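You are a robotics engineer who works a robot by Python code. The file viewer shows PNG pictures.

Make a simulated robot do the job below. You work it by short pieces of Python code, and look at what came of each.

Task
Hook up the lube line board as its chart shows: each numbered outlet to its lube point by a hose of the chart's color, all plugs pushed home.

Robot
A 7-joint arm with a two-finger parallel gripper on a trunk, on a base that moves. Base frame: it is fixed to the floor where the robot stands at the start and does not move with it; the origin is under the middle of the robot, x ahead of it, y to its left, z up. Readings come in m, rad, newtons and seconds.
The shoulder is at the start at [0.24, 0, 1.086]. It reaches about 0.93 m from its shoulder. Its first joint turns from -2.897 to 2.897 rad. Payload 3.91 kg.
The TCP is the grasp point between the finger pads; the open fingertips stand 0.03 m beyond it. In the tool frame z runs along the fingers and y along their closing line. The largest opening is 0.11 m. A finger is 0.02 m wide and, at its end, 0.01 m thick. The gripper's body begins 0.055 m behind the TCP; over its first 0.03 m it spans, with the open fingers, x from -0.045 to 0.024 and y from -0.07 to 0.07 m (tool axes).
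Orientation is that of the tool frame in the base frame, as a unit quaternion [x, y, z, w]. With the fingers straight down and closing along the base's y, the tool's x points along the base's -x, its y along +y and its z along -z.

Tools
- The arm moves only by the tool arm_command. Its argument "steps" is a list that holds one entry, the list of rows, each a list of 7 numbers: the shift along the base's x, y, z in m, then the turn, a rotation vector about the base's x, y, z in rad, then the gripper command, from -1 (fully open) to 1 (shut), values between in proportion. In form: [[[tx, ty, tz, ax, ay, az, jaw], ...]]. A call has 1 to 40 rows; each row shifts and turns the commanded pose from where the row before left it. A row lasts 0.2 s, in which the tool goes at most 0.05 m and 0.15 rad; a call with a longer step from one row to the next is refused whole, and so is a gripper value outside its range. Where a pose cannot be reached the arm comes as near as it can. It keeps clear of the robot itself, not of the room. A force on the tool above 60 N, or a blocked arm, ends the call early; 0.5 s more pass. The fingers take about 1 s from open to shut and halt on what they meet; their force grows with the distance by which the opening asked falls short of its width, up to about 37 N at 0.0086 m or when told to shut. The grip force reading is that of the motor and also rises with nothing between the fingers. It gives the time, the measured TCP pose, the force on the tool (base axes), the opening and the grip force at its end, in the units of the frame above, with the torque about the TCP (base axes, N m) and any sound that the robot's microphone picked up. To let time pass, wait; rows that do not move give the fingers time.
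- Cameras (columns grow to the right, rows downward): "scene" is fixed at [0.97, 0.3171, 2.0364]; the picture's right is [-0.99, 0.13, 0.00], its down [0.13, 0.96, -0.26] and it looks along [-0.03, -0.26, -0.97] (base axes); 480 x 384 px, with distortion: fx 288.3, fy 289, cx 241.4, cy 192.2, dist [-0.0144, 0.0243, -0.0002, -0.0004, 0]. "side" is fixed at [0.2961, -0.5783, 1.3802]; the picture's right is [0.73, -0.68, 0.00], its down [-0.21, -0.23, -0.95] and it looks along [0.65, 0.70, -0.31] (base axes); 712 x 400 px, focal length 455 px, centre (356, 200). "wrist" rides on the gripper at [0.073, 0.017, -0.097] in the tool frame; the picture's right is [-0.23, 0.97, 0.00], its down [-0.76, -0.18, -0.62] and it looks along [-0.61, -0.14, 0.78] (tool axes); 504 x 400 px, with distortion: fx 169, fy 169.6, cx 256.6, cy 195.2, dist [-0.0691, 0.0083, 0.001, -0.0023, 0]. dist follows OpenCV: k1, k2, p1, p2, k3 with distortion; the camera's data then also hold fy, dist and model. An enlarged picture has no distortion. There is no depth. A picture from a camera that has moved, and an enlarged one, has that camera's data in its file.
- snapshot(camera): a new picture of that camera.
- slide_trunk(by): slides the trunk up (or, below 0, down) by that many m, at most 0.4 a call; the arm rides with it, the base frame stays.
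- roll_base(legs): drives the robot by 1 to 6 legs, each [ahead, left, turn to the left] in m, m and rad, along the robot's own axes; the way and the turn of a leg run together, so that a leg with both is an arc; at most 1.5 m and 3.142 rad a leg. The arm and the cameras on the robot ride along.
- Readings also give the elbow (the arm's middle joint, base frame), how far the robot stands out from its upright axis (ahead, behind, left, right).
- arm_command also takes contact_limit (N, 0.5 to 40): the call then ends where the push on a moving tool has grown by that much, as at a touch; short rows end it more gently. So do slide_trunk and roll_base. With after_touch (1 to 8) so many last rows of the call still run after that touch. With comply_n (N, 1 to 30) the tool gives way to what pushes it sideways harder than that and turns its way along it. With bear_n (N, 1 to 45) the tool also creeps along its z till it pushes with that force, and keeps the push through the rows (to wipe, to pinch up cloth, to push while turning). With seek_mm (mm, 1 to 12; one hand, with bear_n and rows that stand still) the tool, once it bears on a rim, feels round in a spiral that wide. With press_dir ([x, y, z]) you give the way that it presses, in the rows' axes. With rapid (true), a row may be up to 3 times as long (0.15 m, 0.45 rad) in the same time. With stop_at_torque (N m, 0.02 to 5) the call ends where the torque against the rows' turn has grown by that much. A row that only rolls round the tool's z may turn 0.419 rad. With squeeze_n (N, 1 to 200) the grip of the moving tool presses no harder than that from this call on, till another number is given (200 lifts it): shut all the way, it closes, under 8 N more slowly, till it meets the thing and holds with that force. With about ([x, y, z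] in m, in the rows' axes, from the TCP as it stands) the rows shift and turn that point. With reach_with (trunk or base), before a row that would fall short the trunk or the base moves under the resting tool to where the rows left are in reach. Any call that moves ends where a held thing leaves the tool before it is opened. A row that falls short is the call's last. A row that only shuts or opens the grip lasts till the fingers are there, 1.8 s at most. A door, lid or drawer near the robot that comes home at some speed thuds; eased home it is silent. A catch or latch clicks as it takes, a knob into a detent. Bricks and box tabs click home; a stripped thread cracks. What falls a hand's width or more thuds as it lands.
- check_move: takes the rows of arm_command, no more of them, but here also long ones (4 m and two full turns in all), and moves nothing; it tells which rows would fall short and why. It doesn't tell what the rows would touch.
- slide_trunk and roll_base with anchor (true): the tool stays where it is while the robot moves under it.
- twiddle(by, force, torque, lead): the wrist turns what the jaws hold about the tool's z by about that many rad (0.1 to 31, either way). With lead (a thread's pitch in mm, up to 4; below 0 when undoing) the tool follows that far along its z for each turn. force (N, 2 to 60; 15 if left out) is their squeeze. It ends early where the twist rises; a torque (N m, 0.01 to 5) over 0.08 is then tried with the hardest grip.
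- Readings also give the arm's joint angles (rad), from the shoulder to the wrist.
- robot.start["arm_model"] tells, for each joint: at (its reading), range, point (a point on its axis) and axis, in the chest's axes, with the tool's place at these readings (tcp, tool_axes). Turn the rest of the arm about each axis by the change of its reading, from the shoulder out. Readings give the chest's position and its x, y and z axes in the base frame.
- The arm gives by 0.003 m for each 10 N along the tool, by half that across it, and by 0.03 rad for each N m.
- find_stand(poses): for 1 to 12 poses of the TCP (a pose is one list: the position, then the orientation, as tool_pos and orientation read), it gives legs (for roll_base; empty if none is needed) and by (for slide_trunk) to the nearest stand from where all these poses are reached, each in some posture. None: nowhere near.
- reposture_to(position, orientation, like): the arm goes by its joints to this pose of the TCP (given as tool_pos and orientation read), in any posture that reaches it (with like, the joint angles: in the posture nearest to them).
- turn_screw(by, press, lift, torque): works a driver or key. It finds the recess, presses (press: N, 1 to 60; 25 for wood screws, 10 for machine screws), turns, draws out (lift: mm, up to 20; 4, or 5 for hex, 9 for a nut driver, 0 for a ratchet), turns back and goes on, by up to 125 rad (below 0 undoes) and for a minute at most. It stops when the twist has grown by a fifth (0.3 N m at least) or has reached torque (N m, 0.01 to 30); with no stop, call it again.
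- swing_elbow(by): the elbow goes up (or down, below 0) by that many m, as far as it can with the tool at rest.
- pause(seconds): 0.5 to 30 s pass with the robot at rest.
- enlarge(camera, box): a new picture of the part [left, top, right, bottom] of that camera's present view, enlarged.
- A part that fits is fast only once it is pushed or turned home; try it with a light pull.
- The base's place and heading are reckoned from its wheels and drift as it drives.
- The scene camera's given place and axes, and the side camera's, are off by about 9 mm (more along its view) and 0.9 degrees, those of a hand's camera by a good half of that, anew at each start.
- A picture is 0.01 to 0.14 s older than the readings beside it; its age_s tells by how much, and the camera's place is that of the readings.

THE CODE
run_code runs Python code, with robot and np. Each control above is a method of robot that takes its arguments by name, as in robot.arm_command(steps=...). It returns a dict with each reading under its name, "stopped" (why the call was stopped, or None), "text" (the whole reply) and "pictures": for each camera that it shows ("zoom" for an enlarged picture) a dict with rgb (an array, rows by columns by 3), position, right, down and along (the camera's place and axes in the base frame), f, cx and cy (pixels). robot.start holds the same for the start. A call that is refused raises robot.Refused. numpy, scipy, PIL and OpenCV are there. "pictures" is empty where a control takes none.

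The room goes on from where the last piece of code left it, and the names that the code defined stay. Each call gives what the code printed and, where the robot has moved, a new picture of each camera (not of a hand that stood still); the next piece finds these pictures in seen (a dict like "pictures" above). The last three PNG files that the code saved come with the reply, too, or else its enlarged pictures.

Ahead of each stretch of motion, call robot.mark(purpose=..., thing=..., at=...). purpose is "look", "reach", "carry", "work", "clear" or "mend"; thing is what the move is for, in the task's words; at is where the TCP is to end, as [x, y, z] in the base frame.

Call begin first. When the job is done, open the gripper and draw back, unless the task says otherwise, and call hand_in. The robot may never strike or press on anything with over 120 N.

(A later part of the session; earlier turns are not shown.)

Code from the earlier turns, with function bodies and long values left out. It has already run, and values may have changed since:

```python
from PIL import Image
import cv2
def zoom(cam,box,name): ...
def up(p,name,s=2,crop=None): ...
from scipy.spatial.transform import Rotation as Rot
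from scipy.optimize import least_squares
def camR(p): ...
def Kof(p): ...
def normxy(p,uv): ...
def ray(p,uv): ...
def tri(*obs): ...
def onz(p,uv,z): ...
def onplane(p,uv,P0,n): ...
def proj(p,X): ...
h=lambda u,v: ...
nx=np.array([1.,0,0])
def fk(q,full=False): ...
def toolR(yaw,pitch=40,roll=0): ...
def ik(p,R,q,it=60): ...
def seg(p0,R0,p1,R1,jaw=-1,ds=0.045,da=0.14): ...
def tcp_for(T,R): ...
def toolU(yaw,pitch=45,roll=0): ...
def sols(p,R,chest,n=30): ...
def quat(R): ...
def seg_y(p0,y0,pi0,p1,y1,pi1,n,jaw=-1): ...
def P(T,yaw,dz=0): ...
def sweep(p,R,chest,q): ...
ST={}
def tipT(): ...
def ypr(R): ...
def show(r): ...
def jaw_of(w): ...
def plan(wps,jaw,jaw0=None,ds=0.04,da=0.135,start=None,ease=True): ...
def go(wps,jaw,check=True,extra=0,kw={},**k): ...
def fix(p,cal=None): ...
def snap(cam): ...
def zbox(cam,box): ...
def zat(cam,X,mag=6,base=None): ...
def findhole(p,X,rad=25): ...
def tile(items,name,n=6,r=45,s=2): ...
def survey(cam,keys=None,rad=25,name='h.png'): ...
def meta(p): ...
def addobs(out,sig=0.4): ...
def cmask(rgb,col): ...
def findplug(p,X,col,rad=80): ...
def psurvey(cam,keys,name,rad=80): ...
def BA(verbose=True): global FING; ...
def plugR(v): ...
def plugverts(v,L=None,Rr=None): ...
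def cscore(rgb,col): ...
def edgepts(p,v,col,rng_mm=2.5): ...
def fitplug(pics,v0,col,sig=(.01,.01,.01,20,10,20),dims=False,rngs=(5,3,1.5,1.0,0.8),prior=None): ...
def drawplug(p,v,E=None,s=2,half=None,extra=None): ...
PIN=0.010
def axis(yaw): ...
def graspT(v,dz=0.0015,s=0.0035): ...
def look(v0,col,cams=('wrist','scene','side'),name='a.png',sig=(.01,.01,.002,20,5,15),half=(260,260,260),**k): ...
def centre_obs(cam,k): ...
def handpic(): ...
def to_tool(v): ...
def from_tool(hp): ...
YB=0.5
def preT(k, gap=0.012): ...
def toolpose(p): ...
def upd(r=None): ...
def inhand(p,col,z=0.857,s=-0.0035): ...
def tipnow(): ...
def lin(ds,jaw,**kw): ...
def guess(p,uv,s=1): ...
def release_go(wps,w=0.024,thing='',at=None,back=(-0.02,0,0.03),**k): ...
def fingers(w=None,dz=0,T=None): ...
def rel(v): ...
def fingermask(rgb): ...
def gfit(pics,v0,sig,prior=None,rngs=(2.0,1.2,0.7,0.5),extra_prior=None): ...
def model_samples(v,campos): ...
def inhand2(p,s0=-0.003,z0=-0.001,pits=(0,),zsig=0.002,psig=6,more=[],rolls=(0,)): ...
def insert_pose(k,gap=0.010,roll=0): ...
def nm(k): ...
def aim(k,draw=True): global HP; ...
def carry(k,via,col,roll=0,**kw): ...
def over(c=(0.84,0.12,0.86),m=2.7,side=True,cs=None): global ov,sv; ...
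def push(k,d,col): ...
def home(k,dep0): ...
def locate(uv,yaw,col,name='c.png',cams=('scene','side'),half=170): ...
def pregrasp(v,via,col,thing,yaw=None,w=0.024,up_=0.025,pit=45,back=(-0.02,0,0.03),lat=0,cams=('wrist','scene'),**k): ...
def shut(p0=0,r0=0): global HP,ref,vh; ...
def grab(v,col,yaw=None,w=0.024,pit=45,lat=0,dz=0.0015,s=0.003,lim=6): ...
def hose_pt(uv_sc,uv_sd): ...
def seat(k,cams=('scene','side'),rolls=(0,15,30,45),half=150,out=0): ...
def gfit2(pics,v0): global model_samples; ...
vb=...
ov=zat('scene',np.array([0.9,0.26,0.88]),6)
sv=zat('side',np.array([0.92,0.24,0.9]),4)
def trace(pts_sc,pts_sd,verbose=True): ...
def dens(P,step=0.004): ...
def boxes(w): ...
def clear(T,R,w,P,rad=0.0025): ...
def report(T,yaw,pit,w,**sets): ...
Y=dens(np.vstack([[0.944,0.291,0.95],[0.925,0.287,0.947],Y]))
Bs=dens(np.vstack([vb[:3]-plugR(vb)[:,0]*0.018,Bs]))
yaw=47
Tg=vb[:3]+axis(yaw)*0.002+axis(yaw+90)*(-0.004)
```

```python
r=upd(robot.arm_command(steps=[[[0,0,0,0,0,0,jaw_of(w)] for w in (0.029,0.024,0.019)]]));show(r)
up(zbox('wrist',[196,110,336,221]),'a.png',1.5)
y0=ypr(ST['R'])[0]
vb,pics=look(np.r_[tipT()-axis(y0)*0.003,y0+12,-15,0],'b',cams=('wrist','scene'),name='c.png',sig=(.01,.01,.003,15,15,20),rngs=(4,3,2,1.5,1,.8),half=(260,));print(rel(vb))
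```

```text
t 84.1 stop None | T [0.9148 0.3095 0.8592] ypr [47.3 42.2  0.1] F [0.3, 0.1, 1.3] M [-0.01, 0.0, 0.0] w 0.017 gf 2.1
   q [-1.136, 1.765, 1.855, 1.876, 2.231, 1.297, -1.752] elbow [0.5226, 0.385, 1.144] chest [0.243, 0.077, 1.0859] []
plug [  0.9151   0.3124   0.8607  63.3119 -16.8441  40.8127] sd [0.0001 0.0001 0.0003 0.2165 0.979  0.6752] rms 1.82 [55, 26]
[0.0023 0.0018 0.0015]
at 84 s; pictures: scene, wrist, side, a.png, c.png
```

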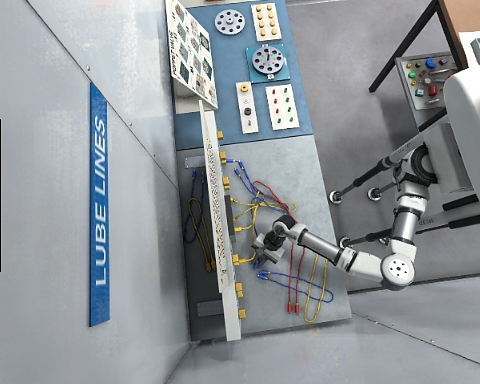

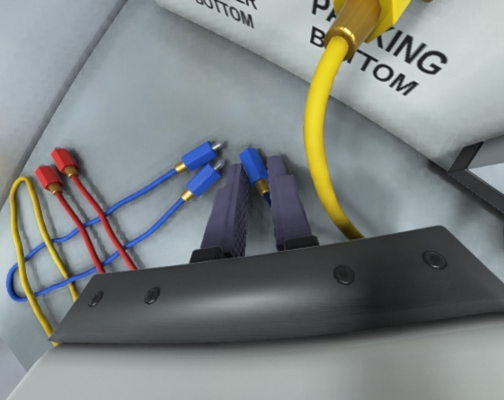

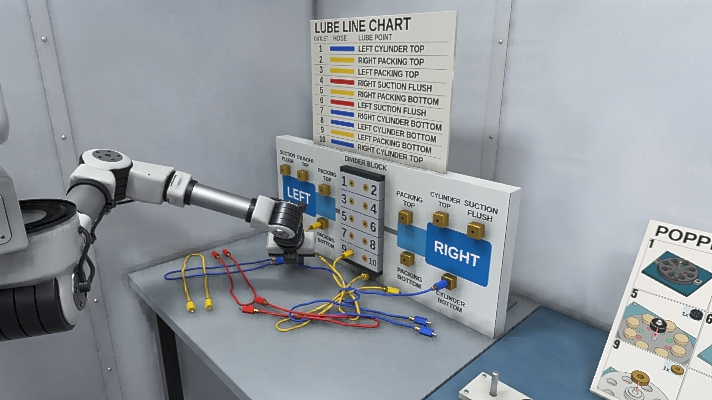

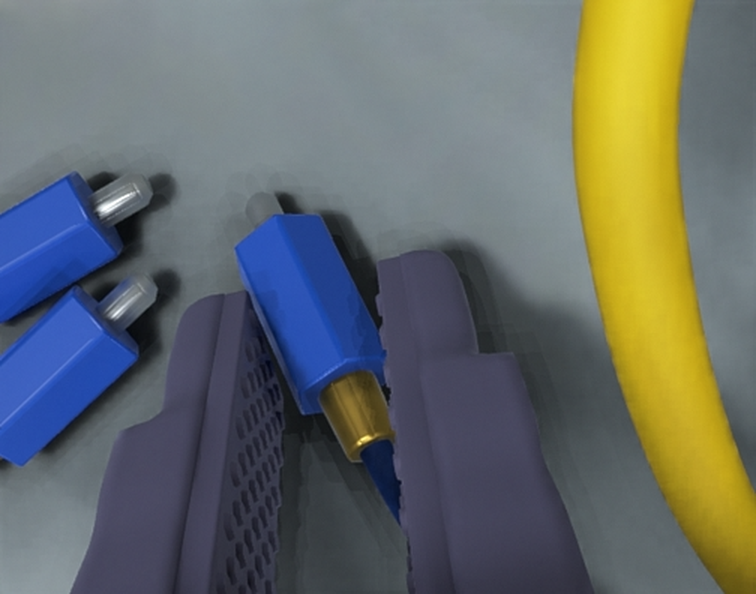

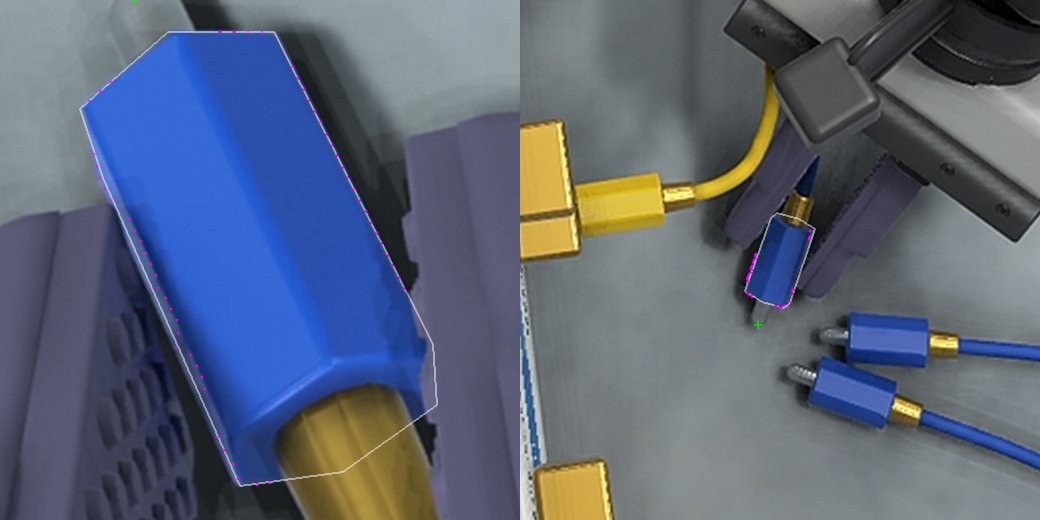

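```python
sh=axis(47)*0.0055+axis(137)*0.0015
r=upd(robot.arm_command(steps=[[list(sh*0.5)+[0,0,0,jaw_of(0.0225)],list(sh*0.5)+[0,0,0,jaw_of(0.0225)],[0,0,0,0,0,0,1.0]]]));show(r)
ref=handpic();HP,vh,E=inhand2(ref,s0=0.0,z0=0.001,pits=(-10,-17),rolls=(30,42),zsig=0.003,psig=10)
Image.fromarray(drawplug(ref,vh,E[0])[:,200:800]).save('c.png')
```

```text
t 85.5 stop None | T [0.918  0.3143 0.8607] ypr [47.3 42.1 -0. ] F [-0.3, -0.2, -0.3] M [-0.01, 0.0, -0.01] w 0.0131 gf 37.4
   q [-1.141, 1.765, 1.854, 1.862, 2.229, 1.285, -1.738] elbow [0.5187, 0.3853, 1.1448] chest [0.2431, 0.0771, 1.0858] []
in hand c [ 2.  -0.1  4.4] tip [24.6  0.8  0.2] ypr [  2.1 -10.3  33. ] med 0.45 64
in hand c [ 3.9  0.7 -5.4] tip [ 26.4   1.1 -10.5] ypr [  0.9 -12.8  31.5] med 0.31 55
in hand c [ 1.1  0.7 -3.7] tip [23.7  0.6 -7.7] ypr [ -0.1 -10.   32.2] med 0.39 54
at 86 s; pictures: scene, wrist, side, c.png
```

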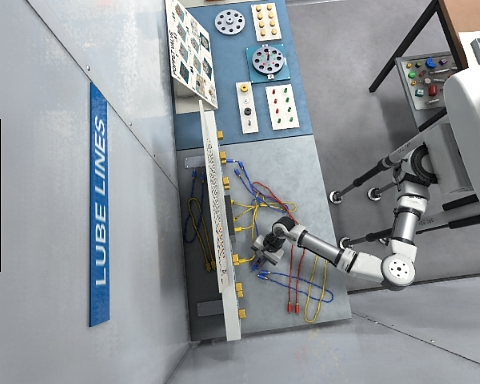

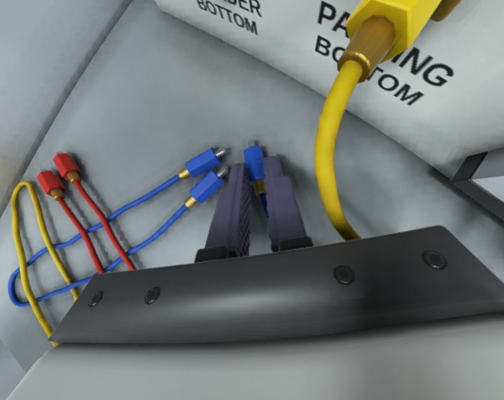

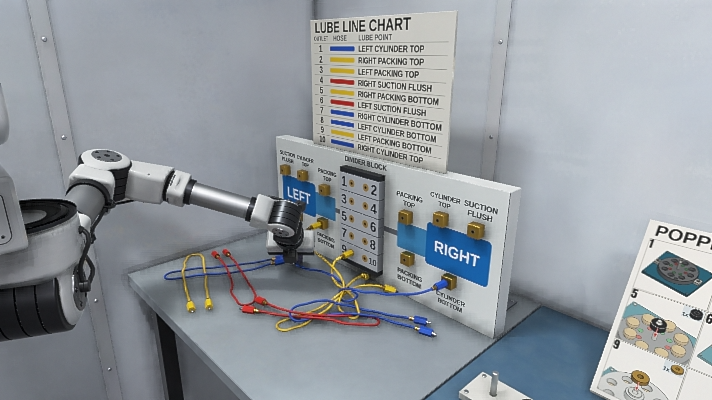

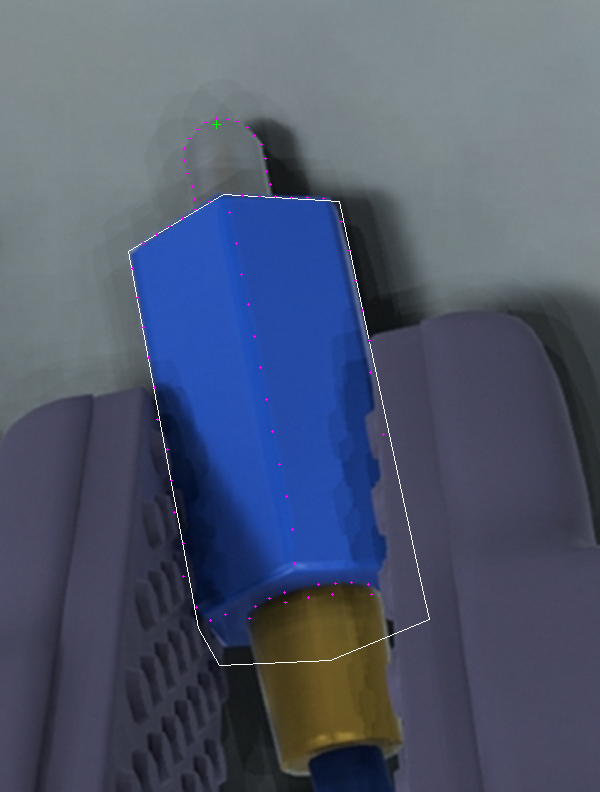

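```python
robot.mark(purpose='carry',thing='blue hose plug to outlet 7',at=[0.93,0.169,0.975])
r=go([(np.array([0.885,0.298,0.878]),47,43),(np.array([0.845,0.255,0.925]),38,48),(np.array([0.865,0.19,0.96]),12,55),(np.array([0.905,0.172,0.96]),2,56)],1.0,ds=0.028,da=0.11)
ref=handpic();T=tipT();ps=zat('side',T);pc=zat('scene',T)
hp,vh,E=inhand2(ref,s0=0.004,z0=0.002,pits=(0,-4,4),rolls=(30,),zsig=0.003,psig=10);HP=hp
Image.fromarray(np.hstack([drawplug(ref,vh,E[0])[:,200:800],np.vstack([drawplug(ps,vh,s=3,half=198),drawplug(pc,vh,s=3,half=198)])])).save('c.png')
```

```text
t 88.1 stop None | T [0.9061 0.1724 0.9564] ypr [ 2.  55.8  0.1] F [-0.7, 0.0, -0.6] M [0.0, 0.04, 0.0] w 0.0131 gf 37.3
   q [-1.333, 1.834, 1.698, 2.231, 2.438, 0.873, -1.4] elbow [0.4584, 0.4106, 1.1806] chest [0.2427, 0.0776, 1.0873] []
in hand c [2.4 0.2 2.7] tip [25.3  1.1  3.7] ypr [ 2.3  2.5 31.7] med 0.33 73
in hand c [2.4 0.2 2.6] tip [25.4  1.1  3.7] ypr [ 2.3  2.6 31.9] med 0.34 73
in hand c [2.3 0.2 2.7] tip [25.3  1.1  3.7] ypr [ 2.3  2.5 31.9] med 0.35 73
at 88 s; pictures: scene, wrist, side, c.png
```

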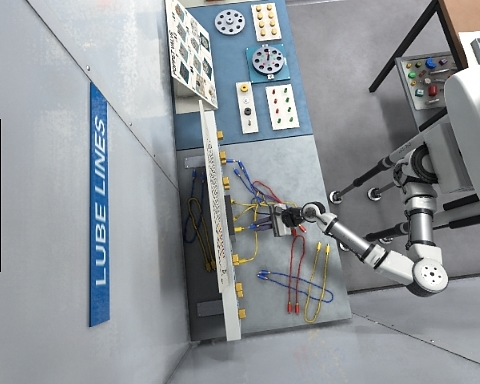

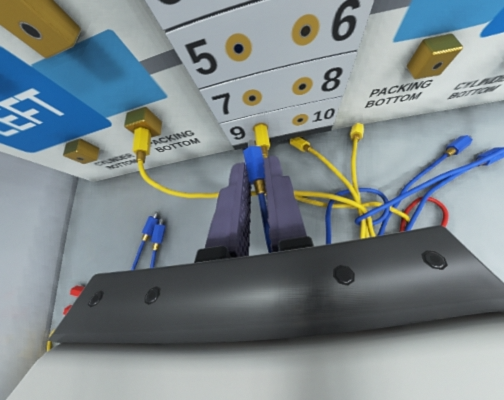

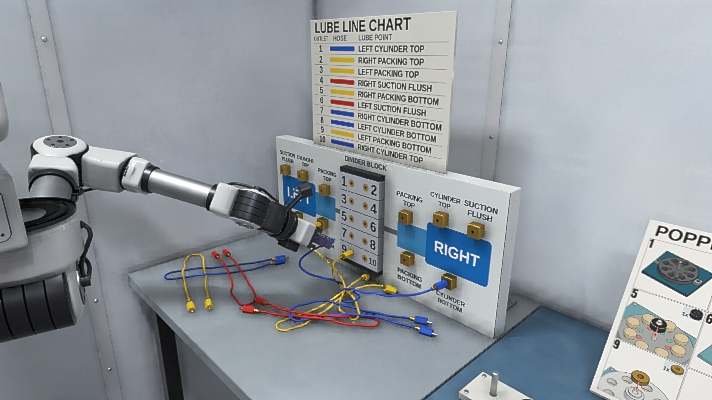

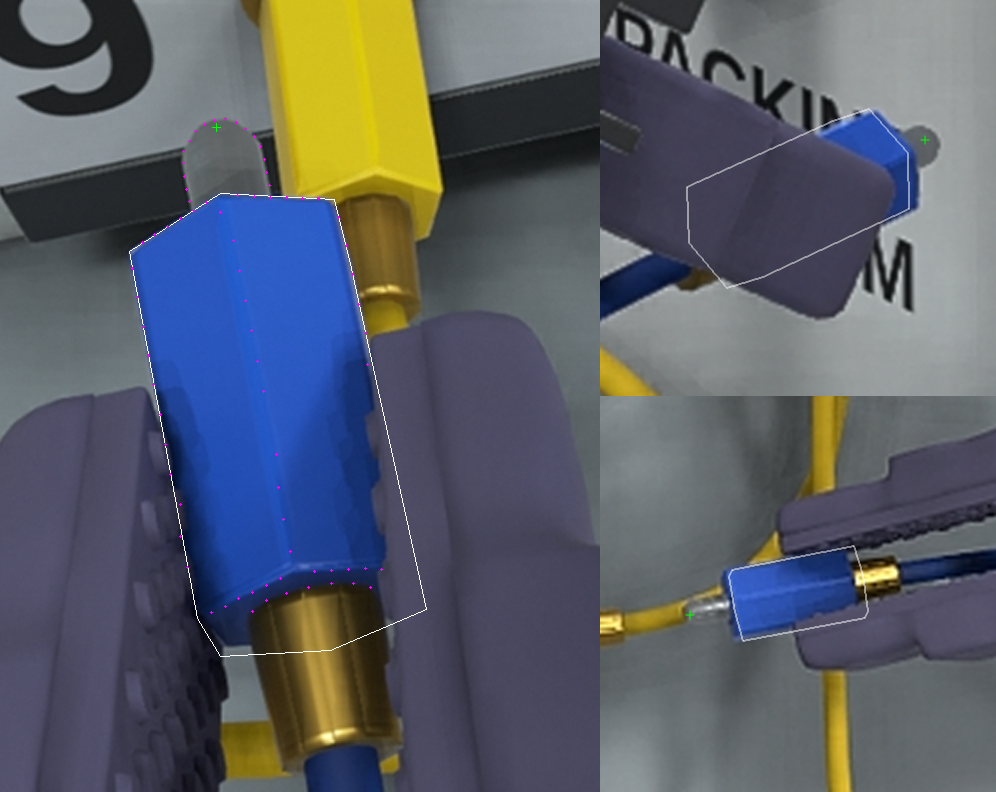

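```python
HP,vh,E=inhand2(ref,s0=0.0035,z0=0.0015,pits=(0,2),rolls=(30,),zsig=0.003,psig=10,more=[ps,pc])
Image.fromarray(np.hstack([drawplug(ref,vh,E[0])[:,200:800],np.vstack([drawplug(ps,vh,s=3,half=198),drawplug(pc,vh,s=3,half=198)])])).save('c.png')
d=carry('7',[],'blue',ds=0.02)
```

```text
in hand c [3.3 0.2 2. ] tip [26.2  1.4  2.4] ypr [ 3.   1.1 30. ] med 0.68 145
in hand c [ 3.6 -0.   2.4] tip [26.6  0.1  3.5] ypr [ 0.3  2.7 26.7] med 0.42 140
in hand c [3.1 0.3 1.5] tip [26.1  1.2  3. ] ypr [ 2.3  3.7 30.8] med 0.69 139
t 89.0 stop None | T [0.9431 0.1701 0.9565] ypr [-2.4 54.8  0.3] F [0.5, 0.3, 0.6] M [0.02, 0.0, 0.01] w 0.0131 gf 36.9
   q [-1.267, 1.855, 1.726, 2.094, 2.344, 0.742, -1.278] elbow [0.4808, 0.3986, 1.1833] chest [0.2423, 0.0773, 1.0867] []
hole-tip mm [10.4 -0.5 -2.1] by map [10.6 -1.1 -2.1] plug ypr [ 0.6  0.2 30.2]
at 89 s; pictures: scene, wrist, side, c.png, aim.png
```

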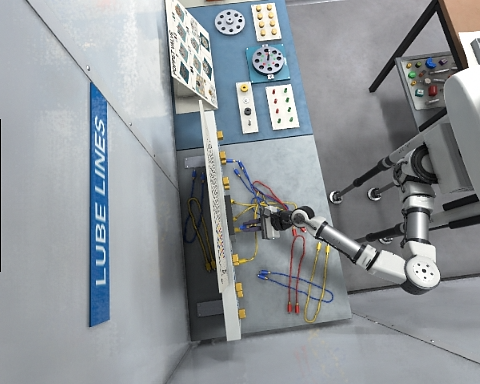

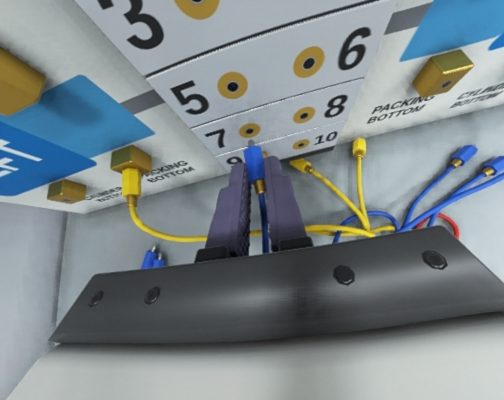

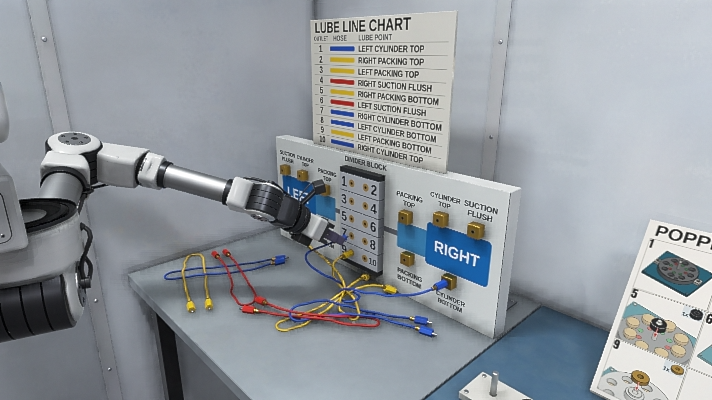

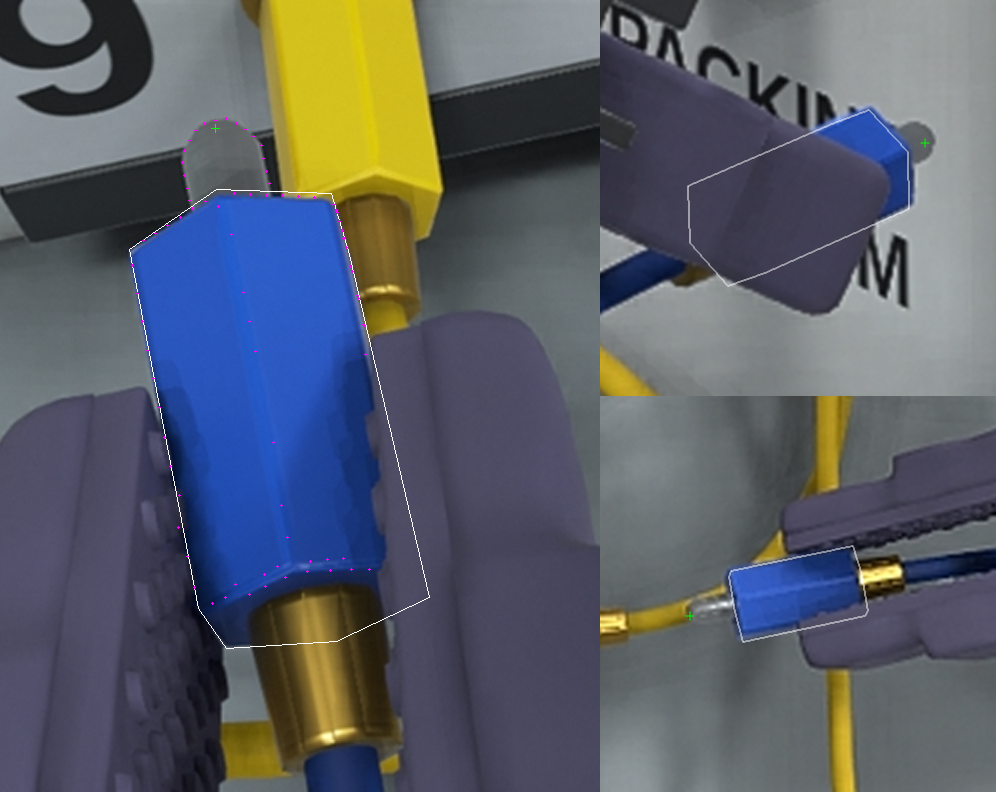

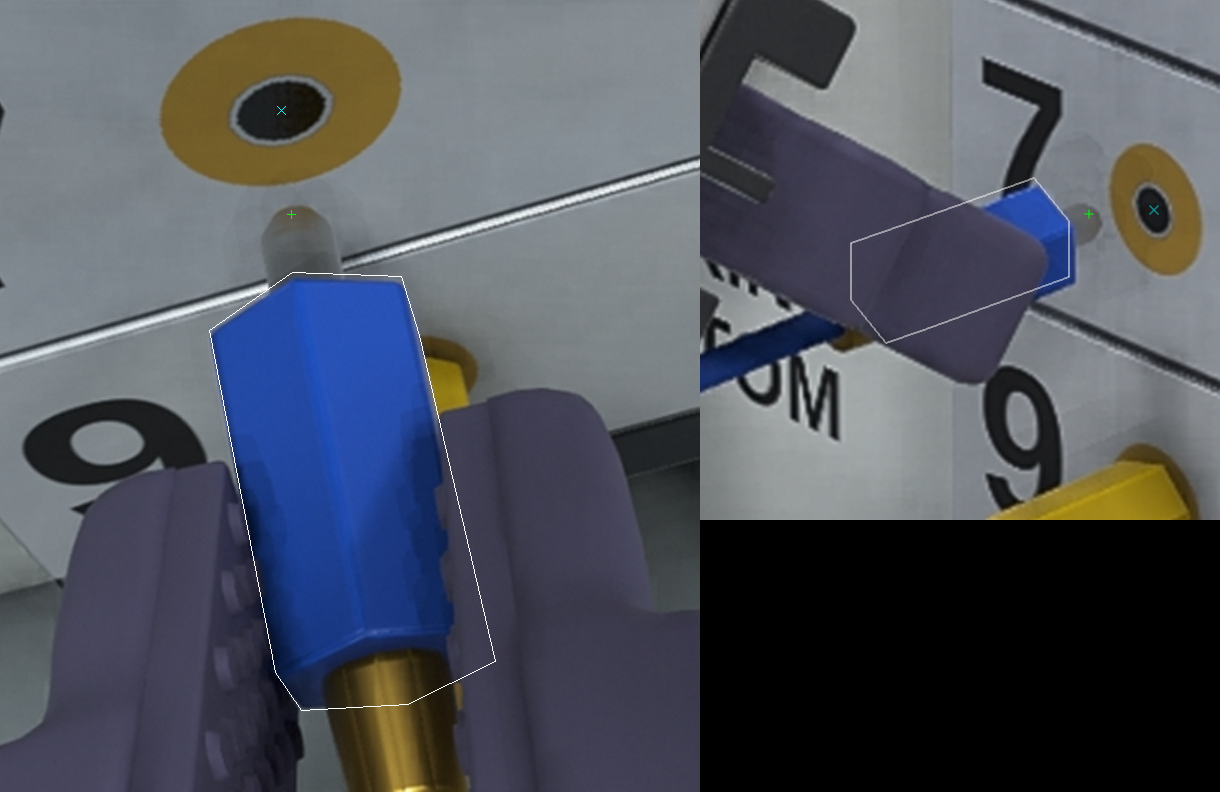

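```python
import inspect
_ls=least_squares
def gfit(pics,v0,sig,prior=None,rngs=(2.0,1.2,0.7,0.5),extra_prior=None):
    v=np.array(v0,float);prior=np.array(v0 if prior is None else prior,float);sig=np.array(sig,float);pfs=[fix(p) for p in pics]
    G=[]
    for p in pics:
        if '_g' not in p:
            f=cv2.GaussianBlur(p['rgb'].astype(np.float32),(0,0),1.1)
            p['_g']=(cv2.Sobel(f,cv2.CV_32F,1,0)/8,cv2.Sobel(f,cv2.CV_32F,0,1)/8,fingermask(p['rgb']))
        G.append(p['_g'])
    for rg in rngs:
        D=[]
        for pf,(gx,gy,fm) in zip(pfs,G):
            S=model_samples(v,pf['position']);R=plugR(v);P=np.array([s[0] for s in S]);Tn=np.array([s[1] for s in S])
            q=proj(pf,P@R.T+v[:3]);t=proj(pf,(P+Tn*1e-4)@R.T+v[:3])-q;t/=np.linalg.norm(t,axis=1)[:,None];n=np.c_[t[:,1],-t[:,0]]
            sc=pf['f']/((v[:3]-pf['position'])@pf['along'])/1000;ts=np.arange(-max(2.5,rg*sc),max(2.5,rg*sc)+.1,0.5);H,W=fm.shape;keep=[];E=[];Wt=[]
            for i in range(len(S)):
                Q=(q[i]+ts[:,None]*n[i]).astype(np.float32)
                if Q.min()<1 or Q[:,0].max()>W-2 or Q[:,1].max()>H-2 or fm[int(q[i,1]),int(q[i,0])]:continue
                g=np.linalg.norm(cv2.remap(gx,Q[:,:1],Q[:,1:],1)[:,0]*n[i,0]+cv2.remap(gy,Q[:,:1],Q[:,1:],1)[:,0]*n[i,1],axis=1)
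                j=np.argmax(g*np.exp(-0.5*(ts/ts[-1])**2))
                if j in(0,len(ts)-1) or g[j]<2.0 or fm[int(Q[j,1]),int(Q[j,0])]:continue
                keep.append(i);E.append(Q[j]);Wt.append(min(1,g[j]/8)*{'sil':0.6,'int':0.6}.get(S[i][2],1.0))
            D.append((P[keep],n[keep],np.array(E).reshape(-1,2),np.array(Wt)))
        def raw(x):
            R=plugR(x);r=[((proj(pf,P@R.T+x[:3])-E)*n).sum(1)*Wt/0.8 for pf,(P,n,E,Wt) in zip(pfs,D) if len(P)]
            return np.concatenate(r) if r else np.zeros(1)
        def res(x):
            r=raw(x);return np.r_[np.sign(r)*1.5*np.sqrt(np.log1p((r/1.5)**2)),(x-prior)/sig,extra_prior(x) if extra_prior else []]
        v=least_squares(res,v,x_scale=[.001]*3+[3.]*3,max_nfev=25).x
    r=raw(v)
    return v,[[(0,0,e) for e in d[2]] for d in D],float(np.median(abs(r))),int((abs(r)<1.2).sum())
def inhand2(p,s0=-0.003,z0=-0.001,pits=(0,),zsig=0.0015,psig=5,more=[],rolls=(0,),dss=(0,-0.001,0.001,-0.002,0.002)):
    tp,tR=toolpose(p);T=tp+0.03*tR[:,2];yaw,pi_,_=ypr(tR);res=[]
    ep=lambda x:[(x[:3]-T)@tR[:,1]/0.00025]
    for ds in dss:
      for ro in rolls:
       for pit0 in pits:
        v0=np.r_[T+axis(yaw)*(s0+ds)+[0,0,z0],yaw,pit0,ro]
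        res.append(gfit([p]+more,v0,(.005,.005,zsig,0.25,psig,15),extra_prior=ep,rngs=(1.0,0.7,0.5,0.4)))
    res.sort(key=lambda o:-o[3]+15*o[2]);B=np.c_[axis(yaw),axis(yaw+90),[0,0,1]]
    for v,E,med,n in res[:2]:
        tip=v[:3]+plugR(v)[:,0]*0.023
        print('in hand c',((v[:3]-T)@B*1000).round(1),'tip',((tip-T)@B*1000).round(1),'ypr',(v[3:]-[yaw,0,0]).round(1),'med',round(med,2),n)
    v,E,med,n=res[0]
    return (tR.T@(v[:3]-tp),tR.T@plugR(v)),v,E
def meta(p): return {k:v for k,v in p.items() if k not in('rgb','_g')}
HP,vh,E=inhand2(ref,s0=0.0035,z0=0.002,pits=(2,),rolls=(28,),zsig=0.003,psig=10,more=[ps,pc])
d=aim('7')
def push(k,d,col,dyaw=0,dpit=0):
    a=axis(YB);tip0=tipnow()
    robot.mark(purpose='work',thing='push %s hose plug home in %s'%(col,nm(k)),at=list(ST['p']+d+a*PIN))
    gap=d@a;depth=lambda:(tipnow()-tip0)@a-gap;g=min(0.004,gap*0.6)
    Rd=Rot.from_rotvec([0,-np.radians(dpit),np.radians(dyaw)]);arm=tip0-ST['p']
    rows=[list(d-a*g+arm-Rd.apply(arm))+list(Rd.as_rotvec())+[1.0]]+[list(a*s)+[0,0,0,1.0] for s in(g,0.003,0.003)]
    r=upd(robot.arm_command(steps=[[[float(x) for x in row] for row in rows]],contact_limit=9));show(r)
    print('   depth',round(depth()*1000,1))
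    if depth()<0.002 and (r['stopped'] or r['contact_force'][0]<-8): print('NOT IN');Image.fromarray(drawplug(handpic(),from_tool(HP))).save('in.png');return False
    return home(k,depth())
vv=from_tool(HP)
push('7',d,'blue',dyaw=YB-vv[3],dpit=-vv[4]);over()
```

```text
in hand c [ 3.7 -0.   2.2] tip [26.7  0.1  3.6] ypr [ 0.2  3.6 25.2] med 0.53 143
in hand c [ 3.7 -0.   2.6] tip [26.7  0.   3.6] ypr [ 0.1  2.5 26.1] med 0.45 136
hole-tip mm [10.   0.8 -3.3] by map [10.2  0.2 -3.3] plug ypr [-2.2  2.7 25.4]
t 90.2 stop None | T [0.9583 0.1693 0.9563] ypr [ 0.1 51.8 -0.2] F [-3.9, -0.9, 0.8] M [-0.01, 0.09, -0.05] w 0.013 gf 36.8
   q [-1.206, 1.883, 1.731, 2.033, 2.243, 0.778, -1.262] elbow [0.4973, 0.3854, 1.1951] chest [0.2419, 0.0771, 1.0867] []
   depth 5.3
t 91.3 stop None | T [0.9642 0.1693 0.9551] ypr [ 0.3 51.6 -0.1] F [-10.3, -1.2, 1.1] M [-0.01, 0.14, -0.04] w 0.013 gf 37.4
   q [-1.189, 1.88, 1.735, 2.004, 2.229, 0.773, -1.244] elbow [0.5024, 0.3845, 1.1923] chest [0.2422, 0.0766, 1.0868] [('heard', 'snap')]
   >> heard: snap
   depth 11.2 snap True
t 92.1 stop None | T [0.9639 0.1693 0.9541] ypr [-0.  52.1 -0.1] F [6.6, -2.9, -0.5] M [-0.04, -0.08, -0.14] w 0.013 gf 37.1
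   q [-1.194, 1.883, 1.74, 2.014, 2.251, 0.764, -1.264] elbow [0.5026, 0.3834, 1.1936] chest [0.2431, 0.0764, 1.0855] []
   pull 6.6 depth 10.9
at 92 s; pictures: scene, wrist, side, in.png, a.png, b.png
```

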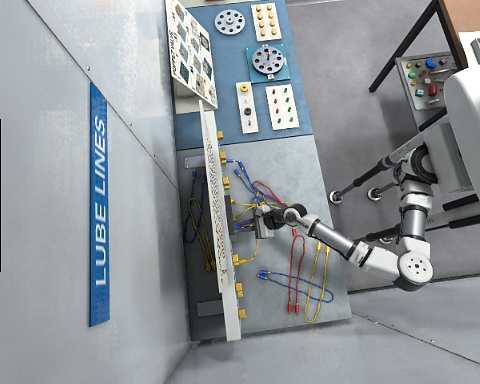

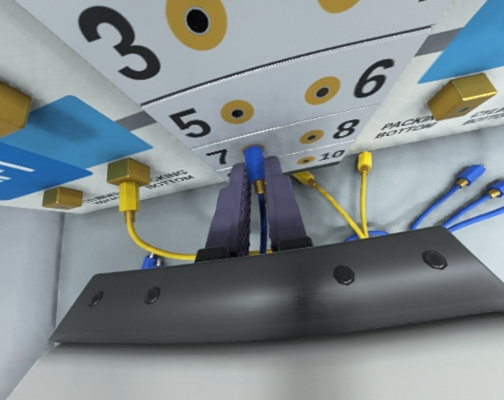

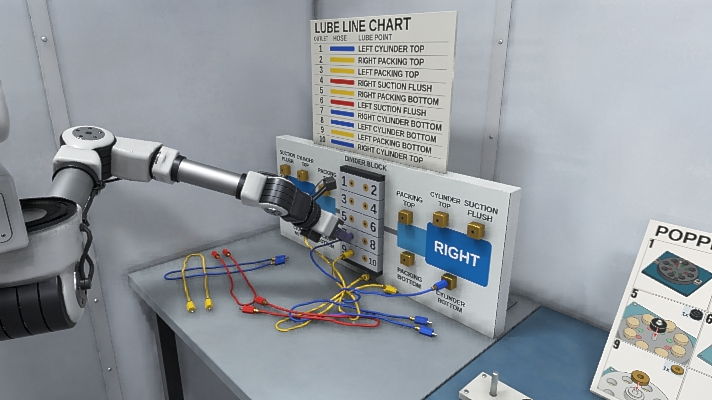

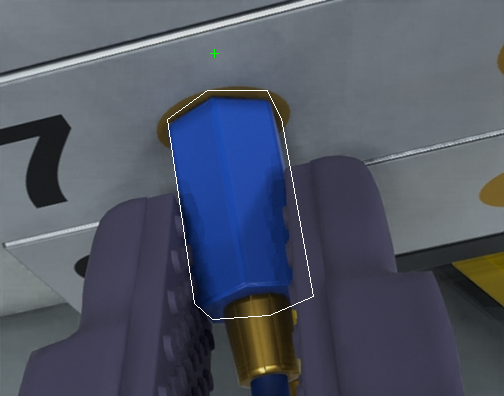

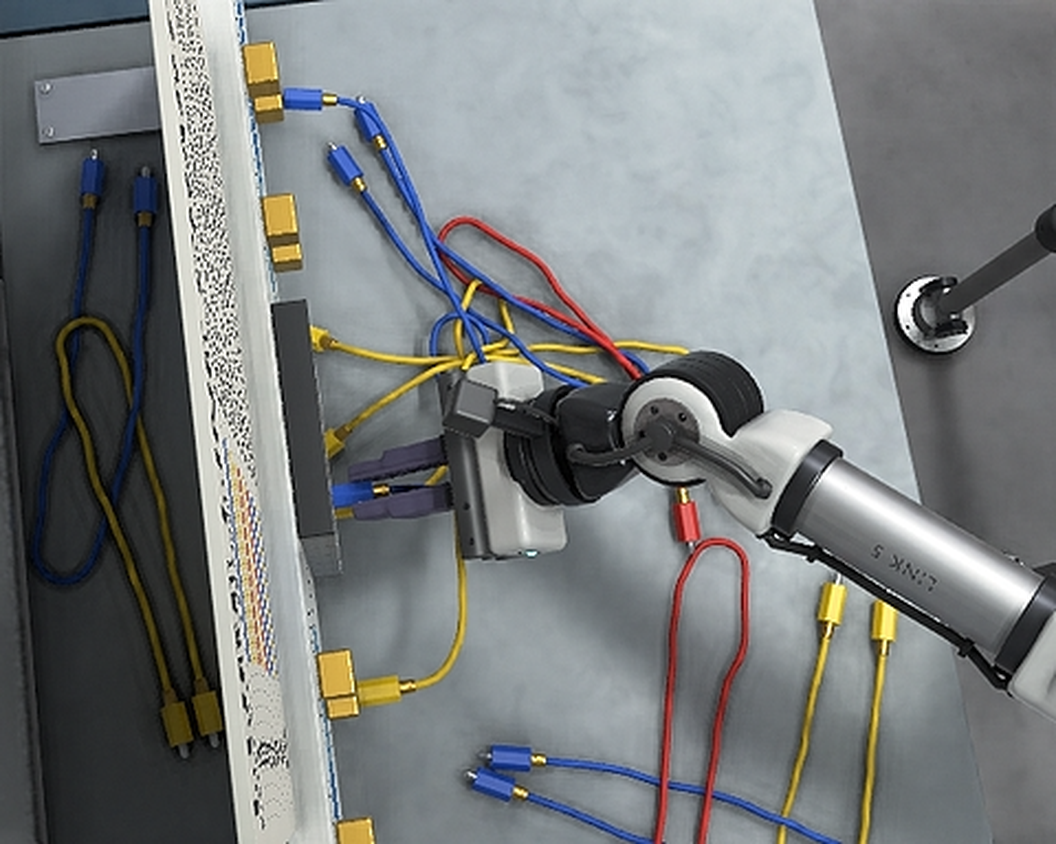

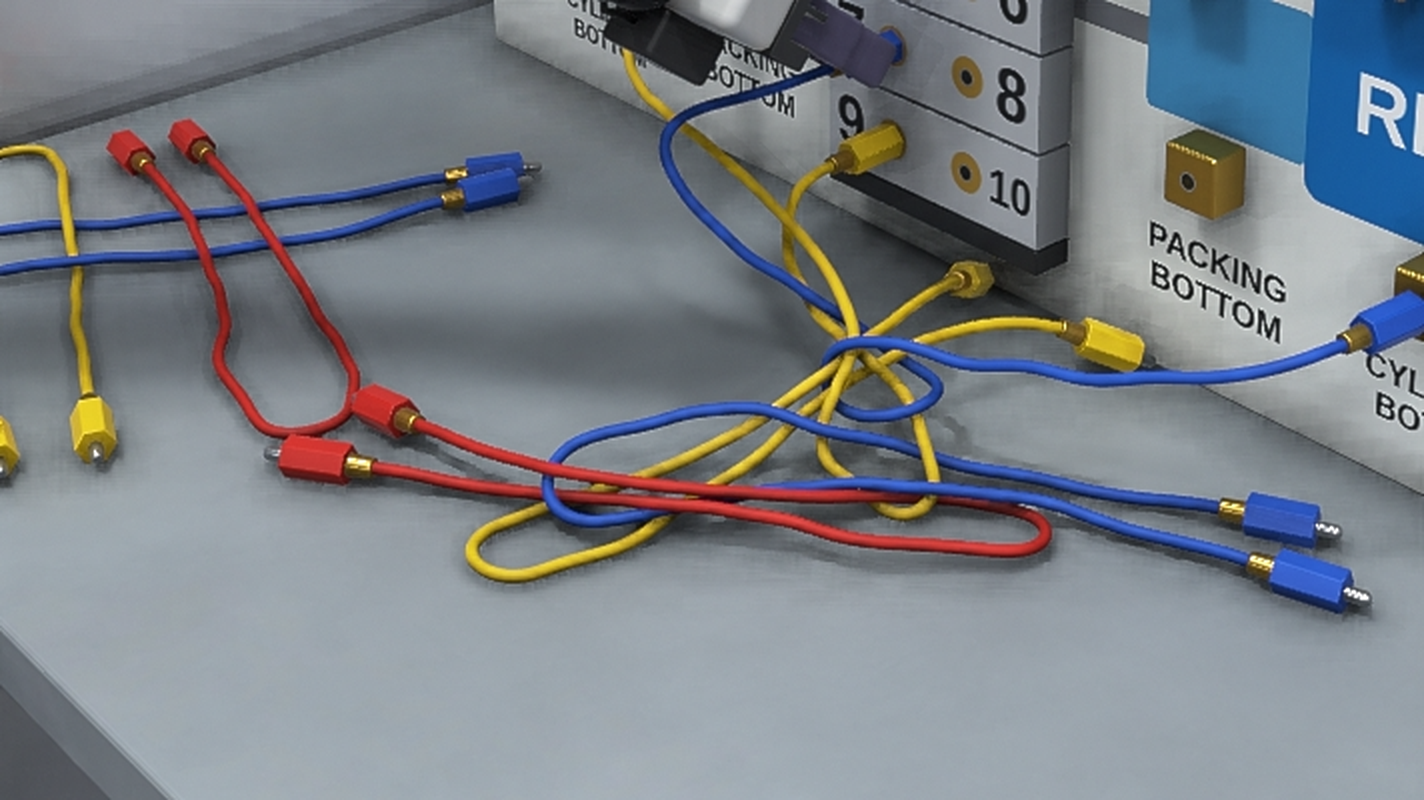

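```python
res=[]
for nm_,g,yw,pt in(('y1',np.array([0.978,0.135,0.863]),35,-30),('y2',np.array([0.98,0.053,0.862]),-8,-28)):
    pics=[zat(c,g) for c in('wrist','side','scene')]
    best=None
    for dy in(-0.004,0,0.004):
        v,sd,E,rms=fitplug(pics[:2],np.r_[g+[0,dy,0],yw,pt,0],'y',sig=(.01,.01,.005,20,20,30),rngs=(5,4,3,2,1.5,1))
        n=sum(len(e) for e in E)
        if best is None or n/rms>best[0]:best=(n/rms,v,E,rms)
    print(nm_,best[1],best[3]);res.append((best[1],np.hstack([drawplug(p,best[1],None,2,200) for p in pics])))
vy1,vy2=res[0][0],res[1][0]
Image.fromarray(np.vstack([r_[1] for r_ in res])).save('c.png')
wv=zat('wrist',np.array([0.93,0.06,0.88]),2.4);up(wv,'a.png',2)
sv=zat('side',np.array([0.92,0.08,0.89]),5);up(sv,'b.png',2)
```

```text
y1 [  0.9743   0.1212   0.8722  -1.896  -65.7723 -71.3927] 1.4752179385894943
y2 [  0.9836   0.0425   0.8625 -31.9193 -27.5672   1.1224] 1.131022537978355
at 92 s; pictures: c.png, a.png, b.png
```

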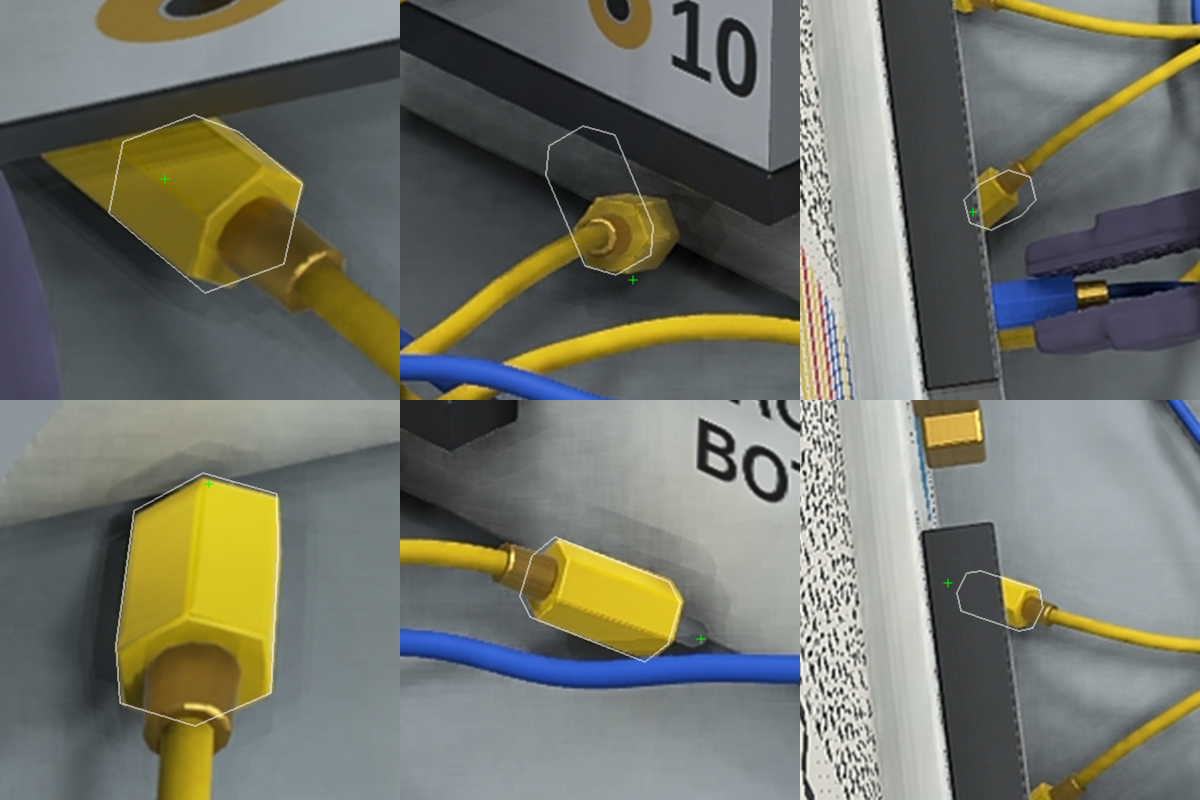

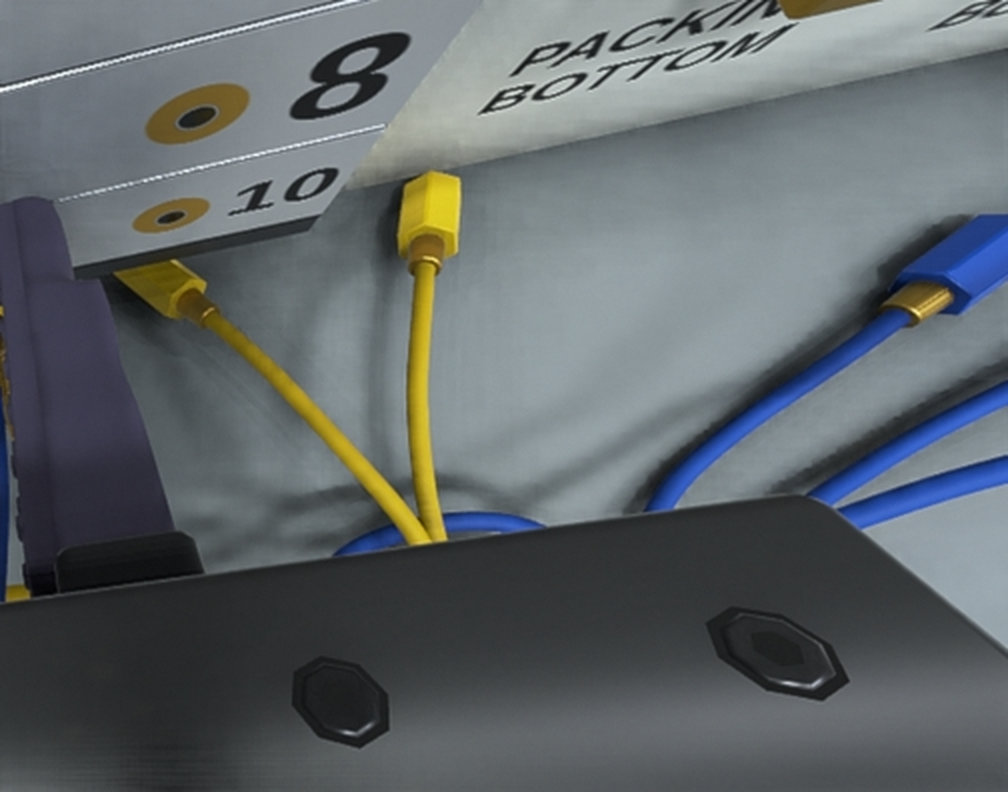

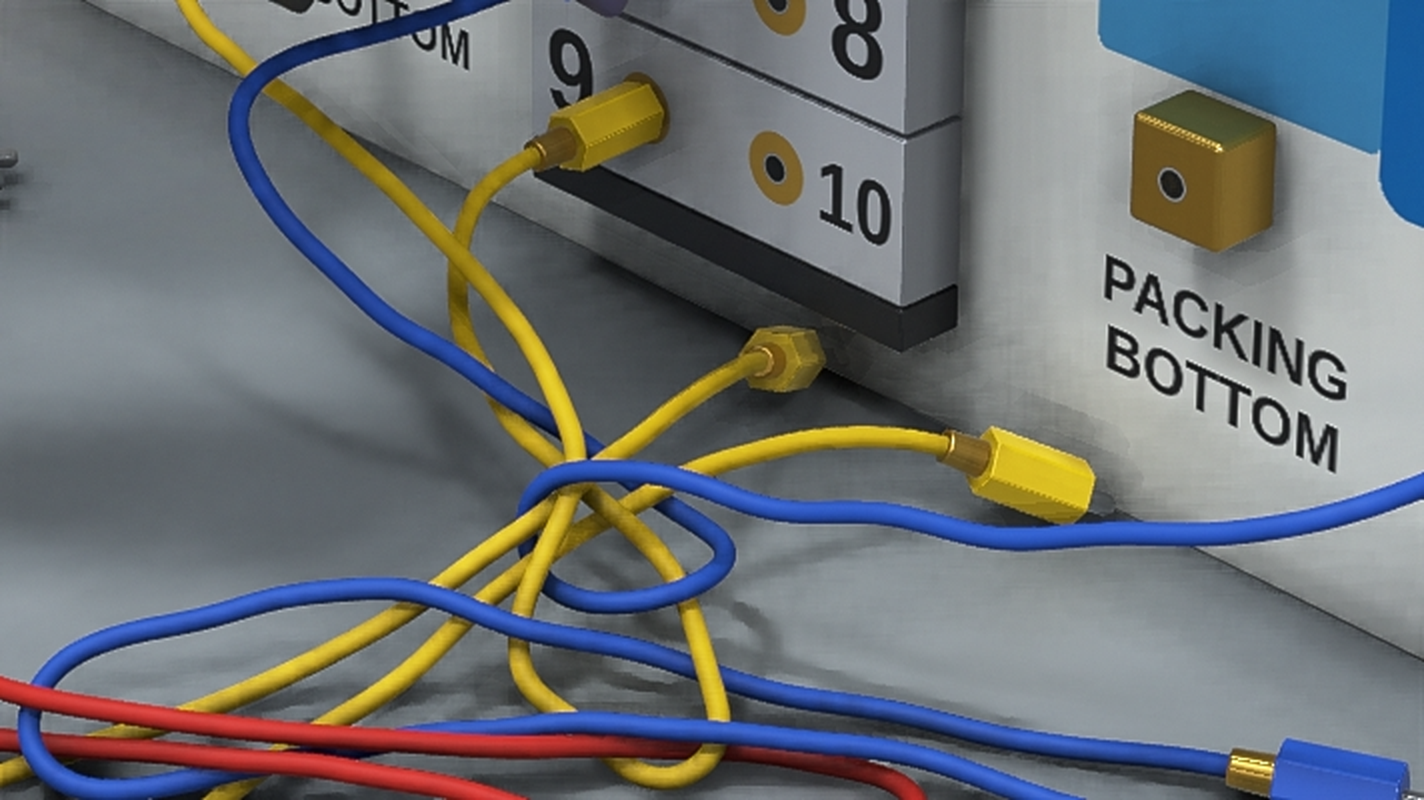

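```python
def trace2(pa,sa,pts_a,pb,sb,pts_b,verbose=True):
    S=np.array(pts_b,float)/sb;t=np.linspace(0,len(S)-1,150);Sd=np.c_[np.interp(t,range(len(S)),S[:,0]),np.interp(t,range(len(S)),S[:,1])];out=[]
    fa,fb=fix(pa),fix(pb)
    for u in pts_a:
        c=[tri((fa,np.array(u)/sa),(fb,s)) for s in Sd];X,e=min(c,key=lambda a:a[1][0]);out.append(X)
        if verbose:print('  ',u,X.round(3),e)
    return np.array(out)
print('y1');S1=trace2(wv,2,[(185,300),(210,318),(260,360),(330,425),(380,480),(420,540)],sv,2,[(780,360),(757,362),(720,378),(670,412),(610,455),(540,505),(440,583)])
print('y2');S2=trace2(wv,2,[(427,268),(422,340),(422,420),(430,500),(435,540)],sv,2,[(948,443),(870,435),(790,443),(710,462),(640,495),(560,545)])
print('RCB hose');H7r=trace2(ov,2.2,[(345,100),(375,125),(405,180),(430,235),(460,300),(483,350)],sv,2,[(1424,490),(1300,522),(1150,535),(1020,538),(880,515),(770,505),(690,480),(620,470),(560,475),(530,505)])
print('hub',tri((fix(ov),np.array((483,357))/2.2),(fix(sv),np.array((555,478))/2)))
for nm_,pts,y in (('hose7',[(480,0),(400,25),(290,55),(245,95),(238,135),(265,205),(330,270),(400,325),(470,370),(545,420)],None),):
    pass
print('7 loop on y planes',[onplane(fix(sv),np.array(u)/2,np.array([0,y,0]),np.array([0,1.,0])).round(3) for u,y in(((400,25),0.17),((290,55),0.168),((238,135),0.16),((330,270),0.135),((470,370),0.11))])
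print('9',[onplane(fix(sv),np.array(u)/2,np.array([0,y,0]),np.array([0,1.,0])).round(3) for u,y in(((530,152),0.169),((470,205),0.165),((458,300),0.145),((500,410),0.115))])
```

```text
y1
   (185, 300) [0.971 0.117 0.867] [0.0, 0.0]
   (210, 318) [0.963 0.112 0.871] [0.0, 0.0]
   (260, 360) [0.948 0.103 0.878] [0.0001, 0.0001]
   (330, 425) [0.927 0.092 0.884] [0.0, 0.0]
   (380, 480) [0.912 0.085 0.888] [0.0001, 0.0001]
   (420, 540) [0.897 0.081 0.888] [0.0001, 0.0001]
y2
   (427, 268) [0.965 0.053 0.874] [0.0, 0.0]
   (422, 340) [0.945 0.062 0.878] [0.0001, 0.0001]
   (422, 420) [0.924 0.069 0.88 ] [0.0001, 0.0001]
   (430, 500) [0.905 0.073 0.88 ] [0.0, 0.0]
   (435, 540) [0.895 0.074 0.879] [0.0001, 0.0001]
RCB hose
   (345, 100) [ 0.94  -0.102  0.936] [0.0003, 0.0003]
   (375, 125) [ 0.921 -0.085  0.929] [0.0002, 0.0002]
   (405, 180) [ 0.905 -0.048  0.916] [0.0002, 0.0002]
   (430, 235) [ 0.892 -0.008  0.908] [0.0004, 0.0004]
   (460, 300) [0.878 0.038 0.902] [0.0002, 0.0002]
   (483, 350) [0.866 0.073 0.893] [0.0, 0.0]
hub (array([0.8679, 0.0763, 0.8914]), [0.0014, 0.0014])
7 loop on y planes [array([0.905, 0.17 , 0.956]), array([0.871, 0.168, 0.96 ]), array([0.85 , 0.16 , 0.949]), array([0.855, 0.135, 0.924]), array([0.875, 0.11 , 0.902])]
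9 [array([0.943, 0.169, 0.912]), array([0.921, 0.165, 0.907]), array([0.901, 0.145, 0.897]), array([0.887, 0.115, 0.885])]
at 92 s; pictures: none, as the robot has not moved
```

```python
print('block bottom',onplane(fix(sv),np.array((903,350))/2,np.array([0.9808,0,0]),nx),'board',onplane(fix(sv),np.array((958,326))/2,np.array([0,0.0805,0]),np.array([0,1.,0])))
zb_=onplane(fix(sv),np.array((903,350))/2,np.array([0.9808,0,0]),nx)[2]
BLK=np.array([[0.9808,y,z] for y in np.arange(0.08,0.213,0.003) for z in np.r_[zb_,np.arange(0.885,1.12,0.006)]]+[[x,y,zb_] for x in np.arange(0.984,1.0,0.004) for y in np.arange(0.08,0.213,0.003)]+[[1.0005,y,z] for y in np.arange(-0.2,0.5,0.005) for z in np.arange(0.85,1.15,0.01)])
H9=dens([[0.98,0.169,0.912],[0.943,0.169,0.912],[0.921,0.165,0.907],[0.901,0.145,0.897],[0.887,0.115,0.885]])
H7=dens([[0.98,0.169,0.956],[0.905,0.17,0.956],[0.871,0.168,0.96],[0.85,0.16,0.949],[0.855,0.135,0.924],[0.875,0.11,0.902]])
HL=dens(np.vstack([Y,[0.885,0.11,0.905],[0.872,0.08,0.89]]));HR=dens(H7r)
pics=[zat(c,np.array([0.978,0.122,0.863])) for c in('wrist','side')]
vy1,E,med,n=gfit2(pics,np.array([0.9805,0.1238,0.8625,38,-22,25]));print(vy1,med,n)
Image.fromarray(np.hstack([drawplug(p,vy1,e,2,250) for p,e in zip(pics,E)])).save('c.png')
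for s in(-0.0165,-0.008,-0.004):
  for yaw,pit in((32,42),(32,48),(22,45)):
    T=vy1[:3]+plugR(vy1)[:,0]*s
    print(s,end=' ');report(T,yaw,pit,0.022,BLK=BLK,H9=H9,H7=H7,HL=HL,HR=HR)
```

```text
block bottom [0.9808 0.0797 0.881 ] board [1.0002 0.0805 0.8802]
[  0.9816   0.1227   0.862   34.5876 -24.0953   5.5945] 0.6078302607420787 107
-0.0165 [0.969 0.114 0.869] 32 42  | BLK cam -5 tipR -3 finR 4 | H9  | H7  | HL  | HR 
-0.0165 [0.969 0.114 0.869] 32 48  | BLK tipR -2 | H9  | H7 housing 1 | HL housing 3 bulge 3 | HR 
-0.0165 [0.969 0.114 0.869] 22 45  | BLK tipR -1 | H9  | H7  | HL housing 3 bulge -2 | HR 
-0.008 [0.976 0.119 0.865] 32 42  | BLK cam -10 tipR -6 finR -2 | H9  | H7  | HL housing 3 | HR 
-0.008 [0.976 0.119 0.865] 32 48  | BLK cam 0 tipR -4 finR -1 | H9  | H7 housing 3 | HL housing -3 | HR 
-0.008 [0.976 0.119 0.865] 22 45  | BLK cam -1 tipR -3 finR 3 | H9  | H7  | HL housing -2 bulge -4 | HR 
-0.004 [0.979 0.121 0.864] 32 42  | BLK cam -12 tipR -6 finR -4 | H9  | H7  | HL housing 0 | HR 
-0.004 [0.979 0.121 0.864] 32 48  | BLK cam -2 tipR -5 finR -2 | H9  | H7 housing 4 | HL housing -5 | HR 
-0.004 [0.979 0.121 0.864] 22 45  | BLK cam -3 tipR -4 finR 1 | H9  | H7  | HL housing -4 bulge -3 | HR
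at 92 s; pictures: c.png
```

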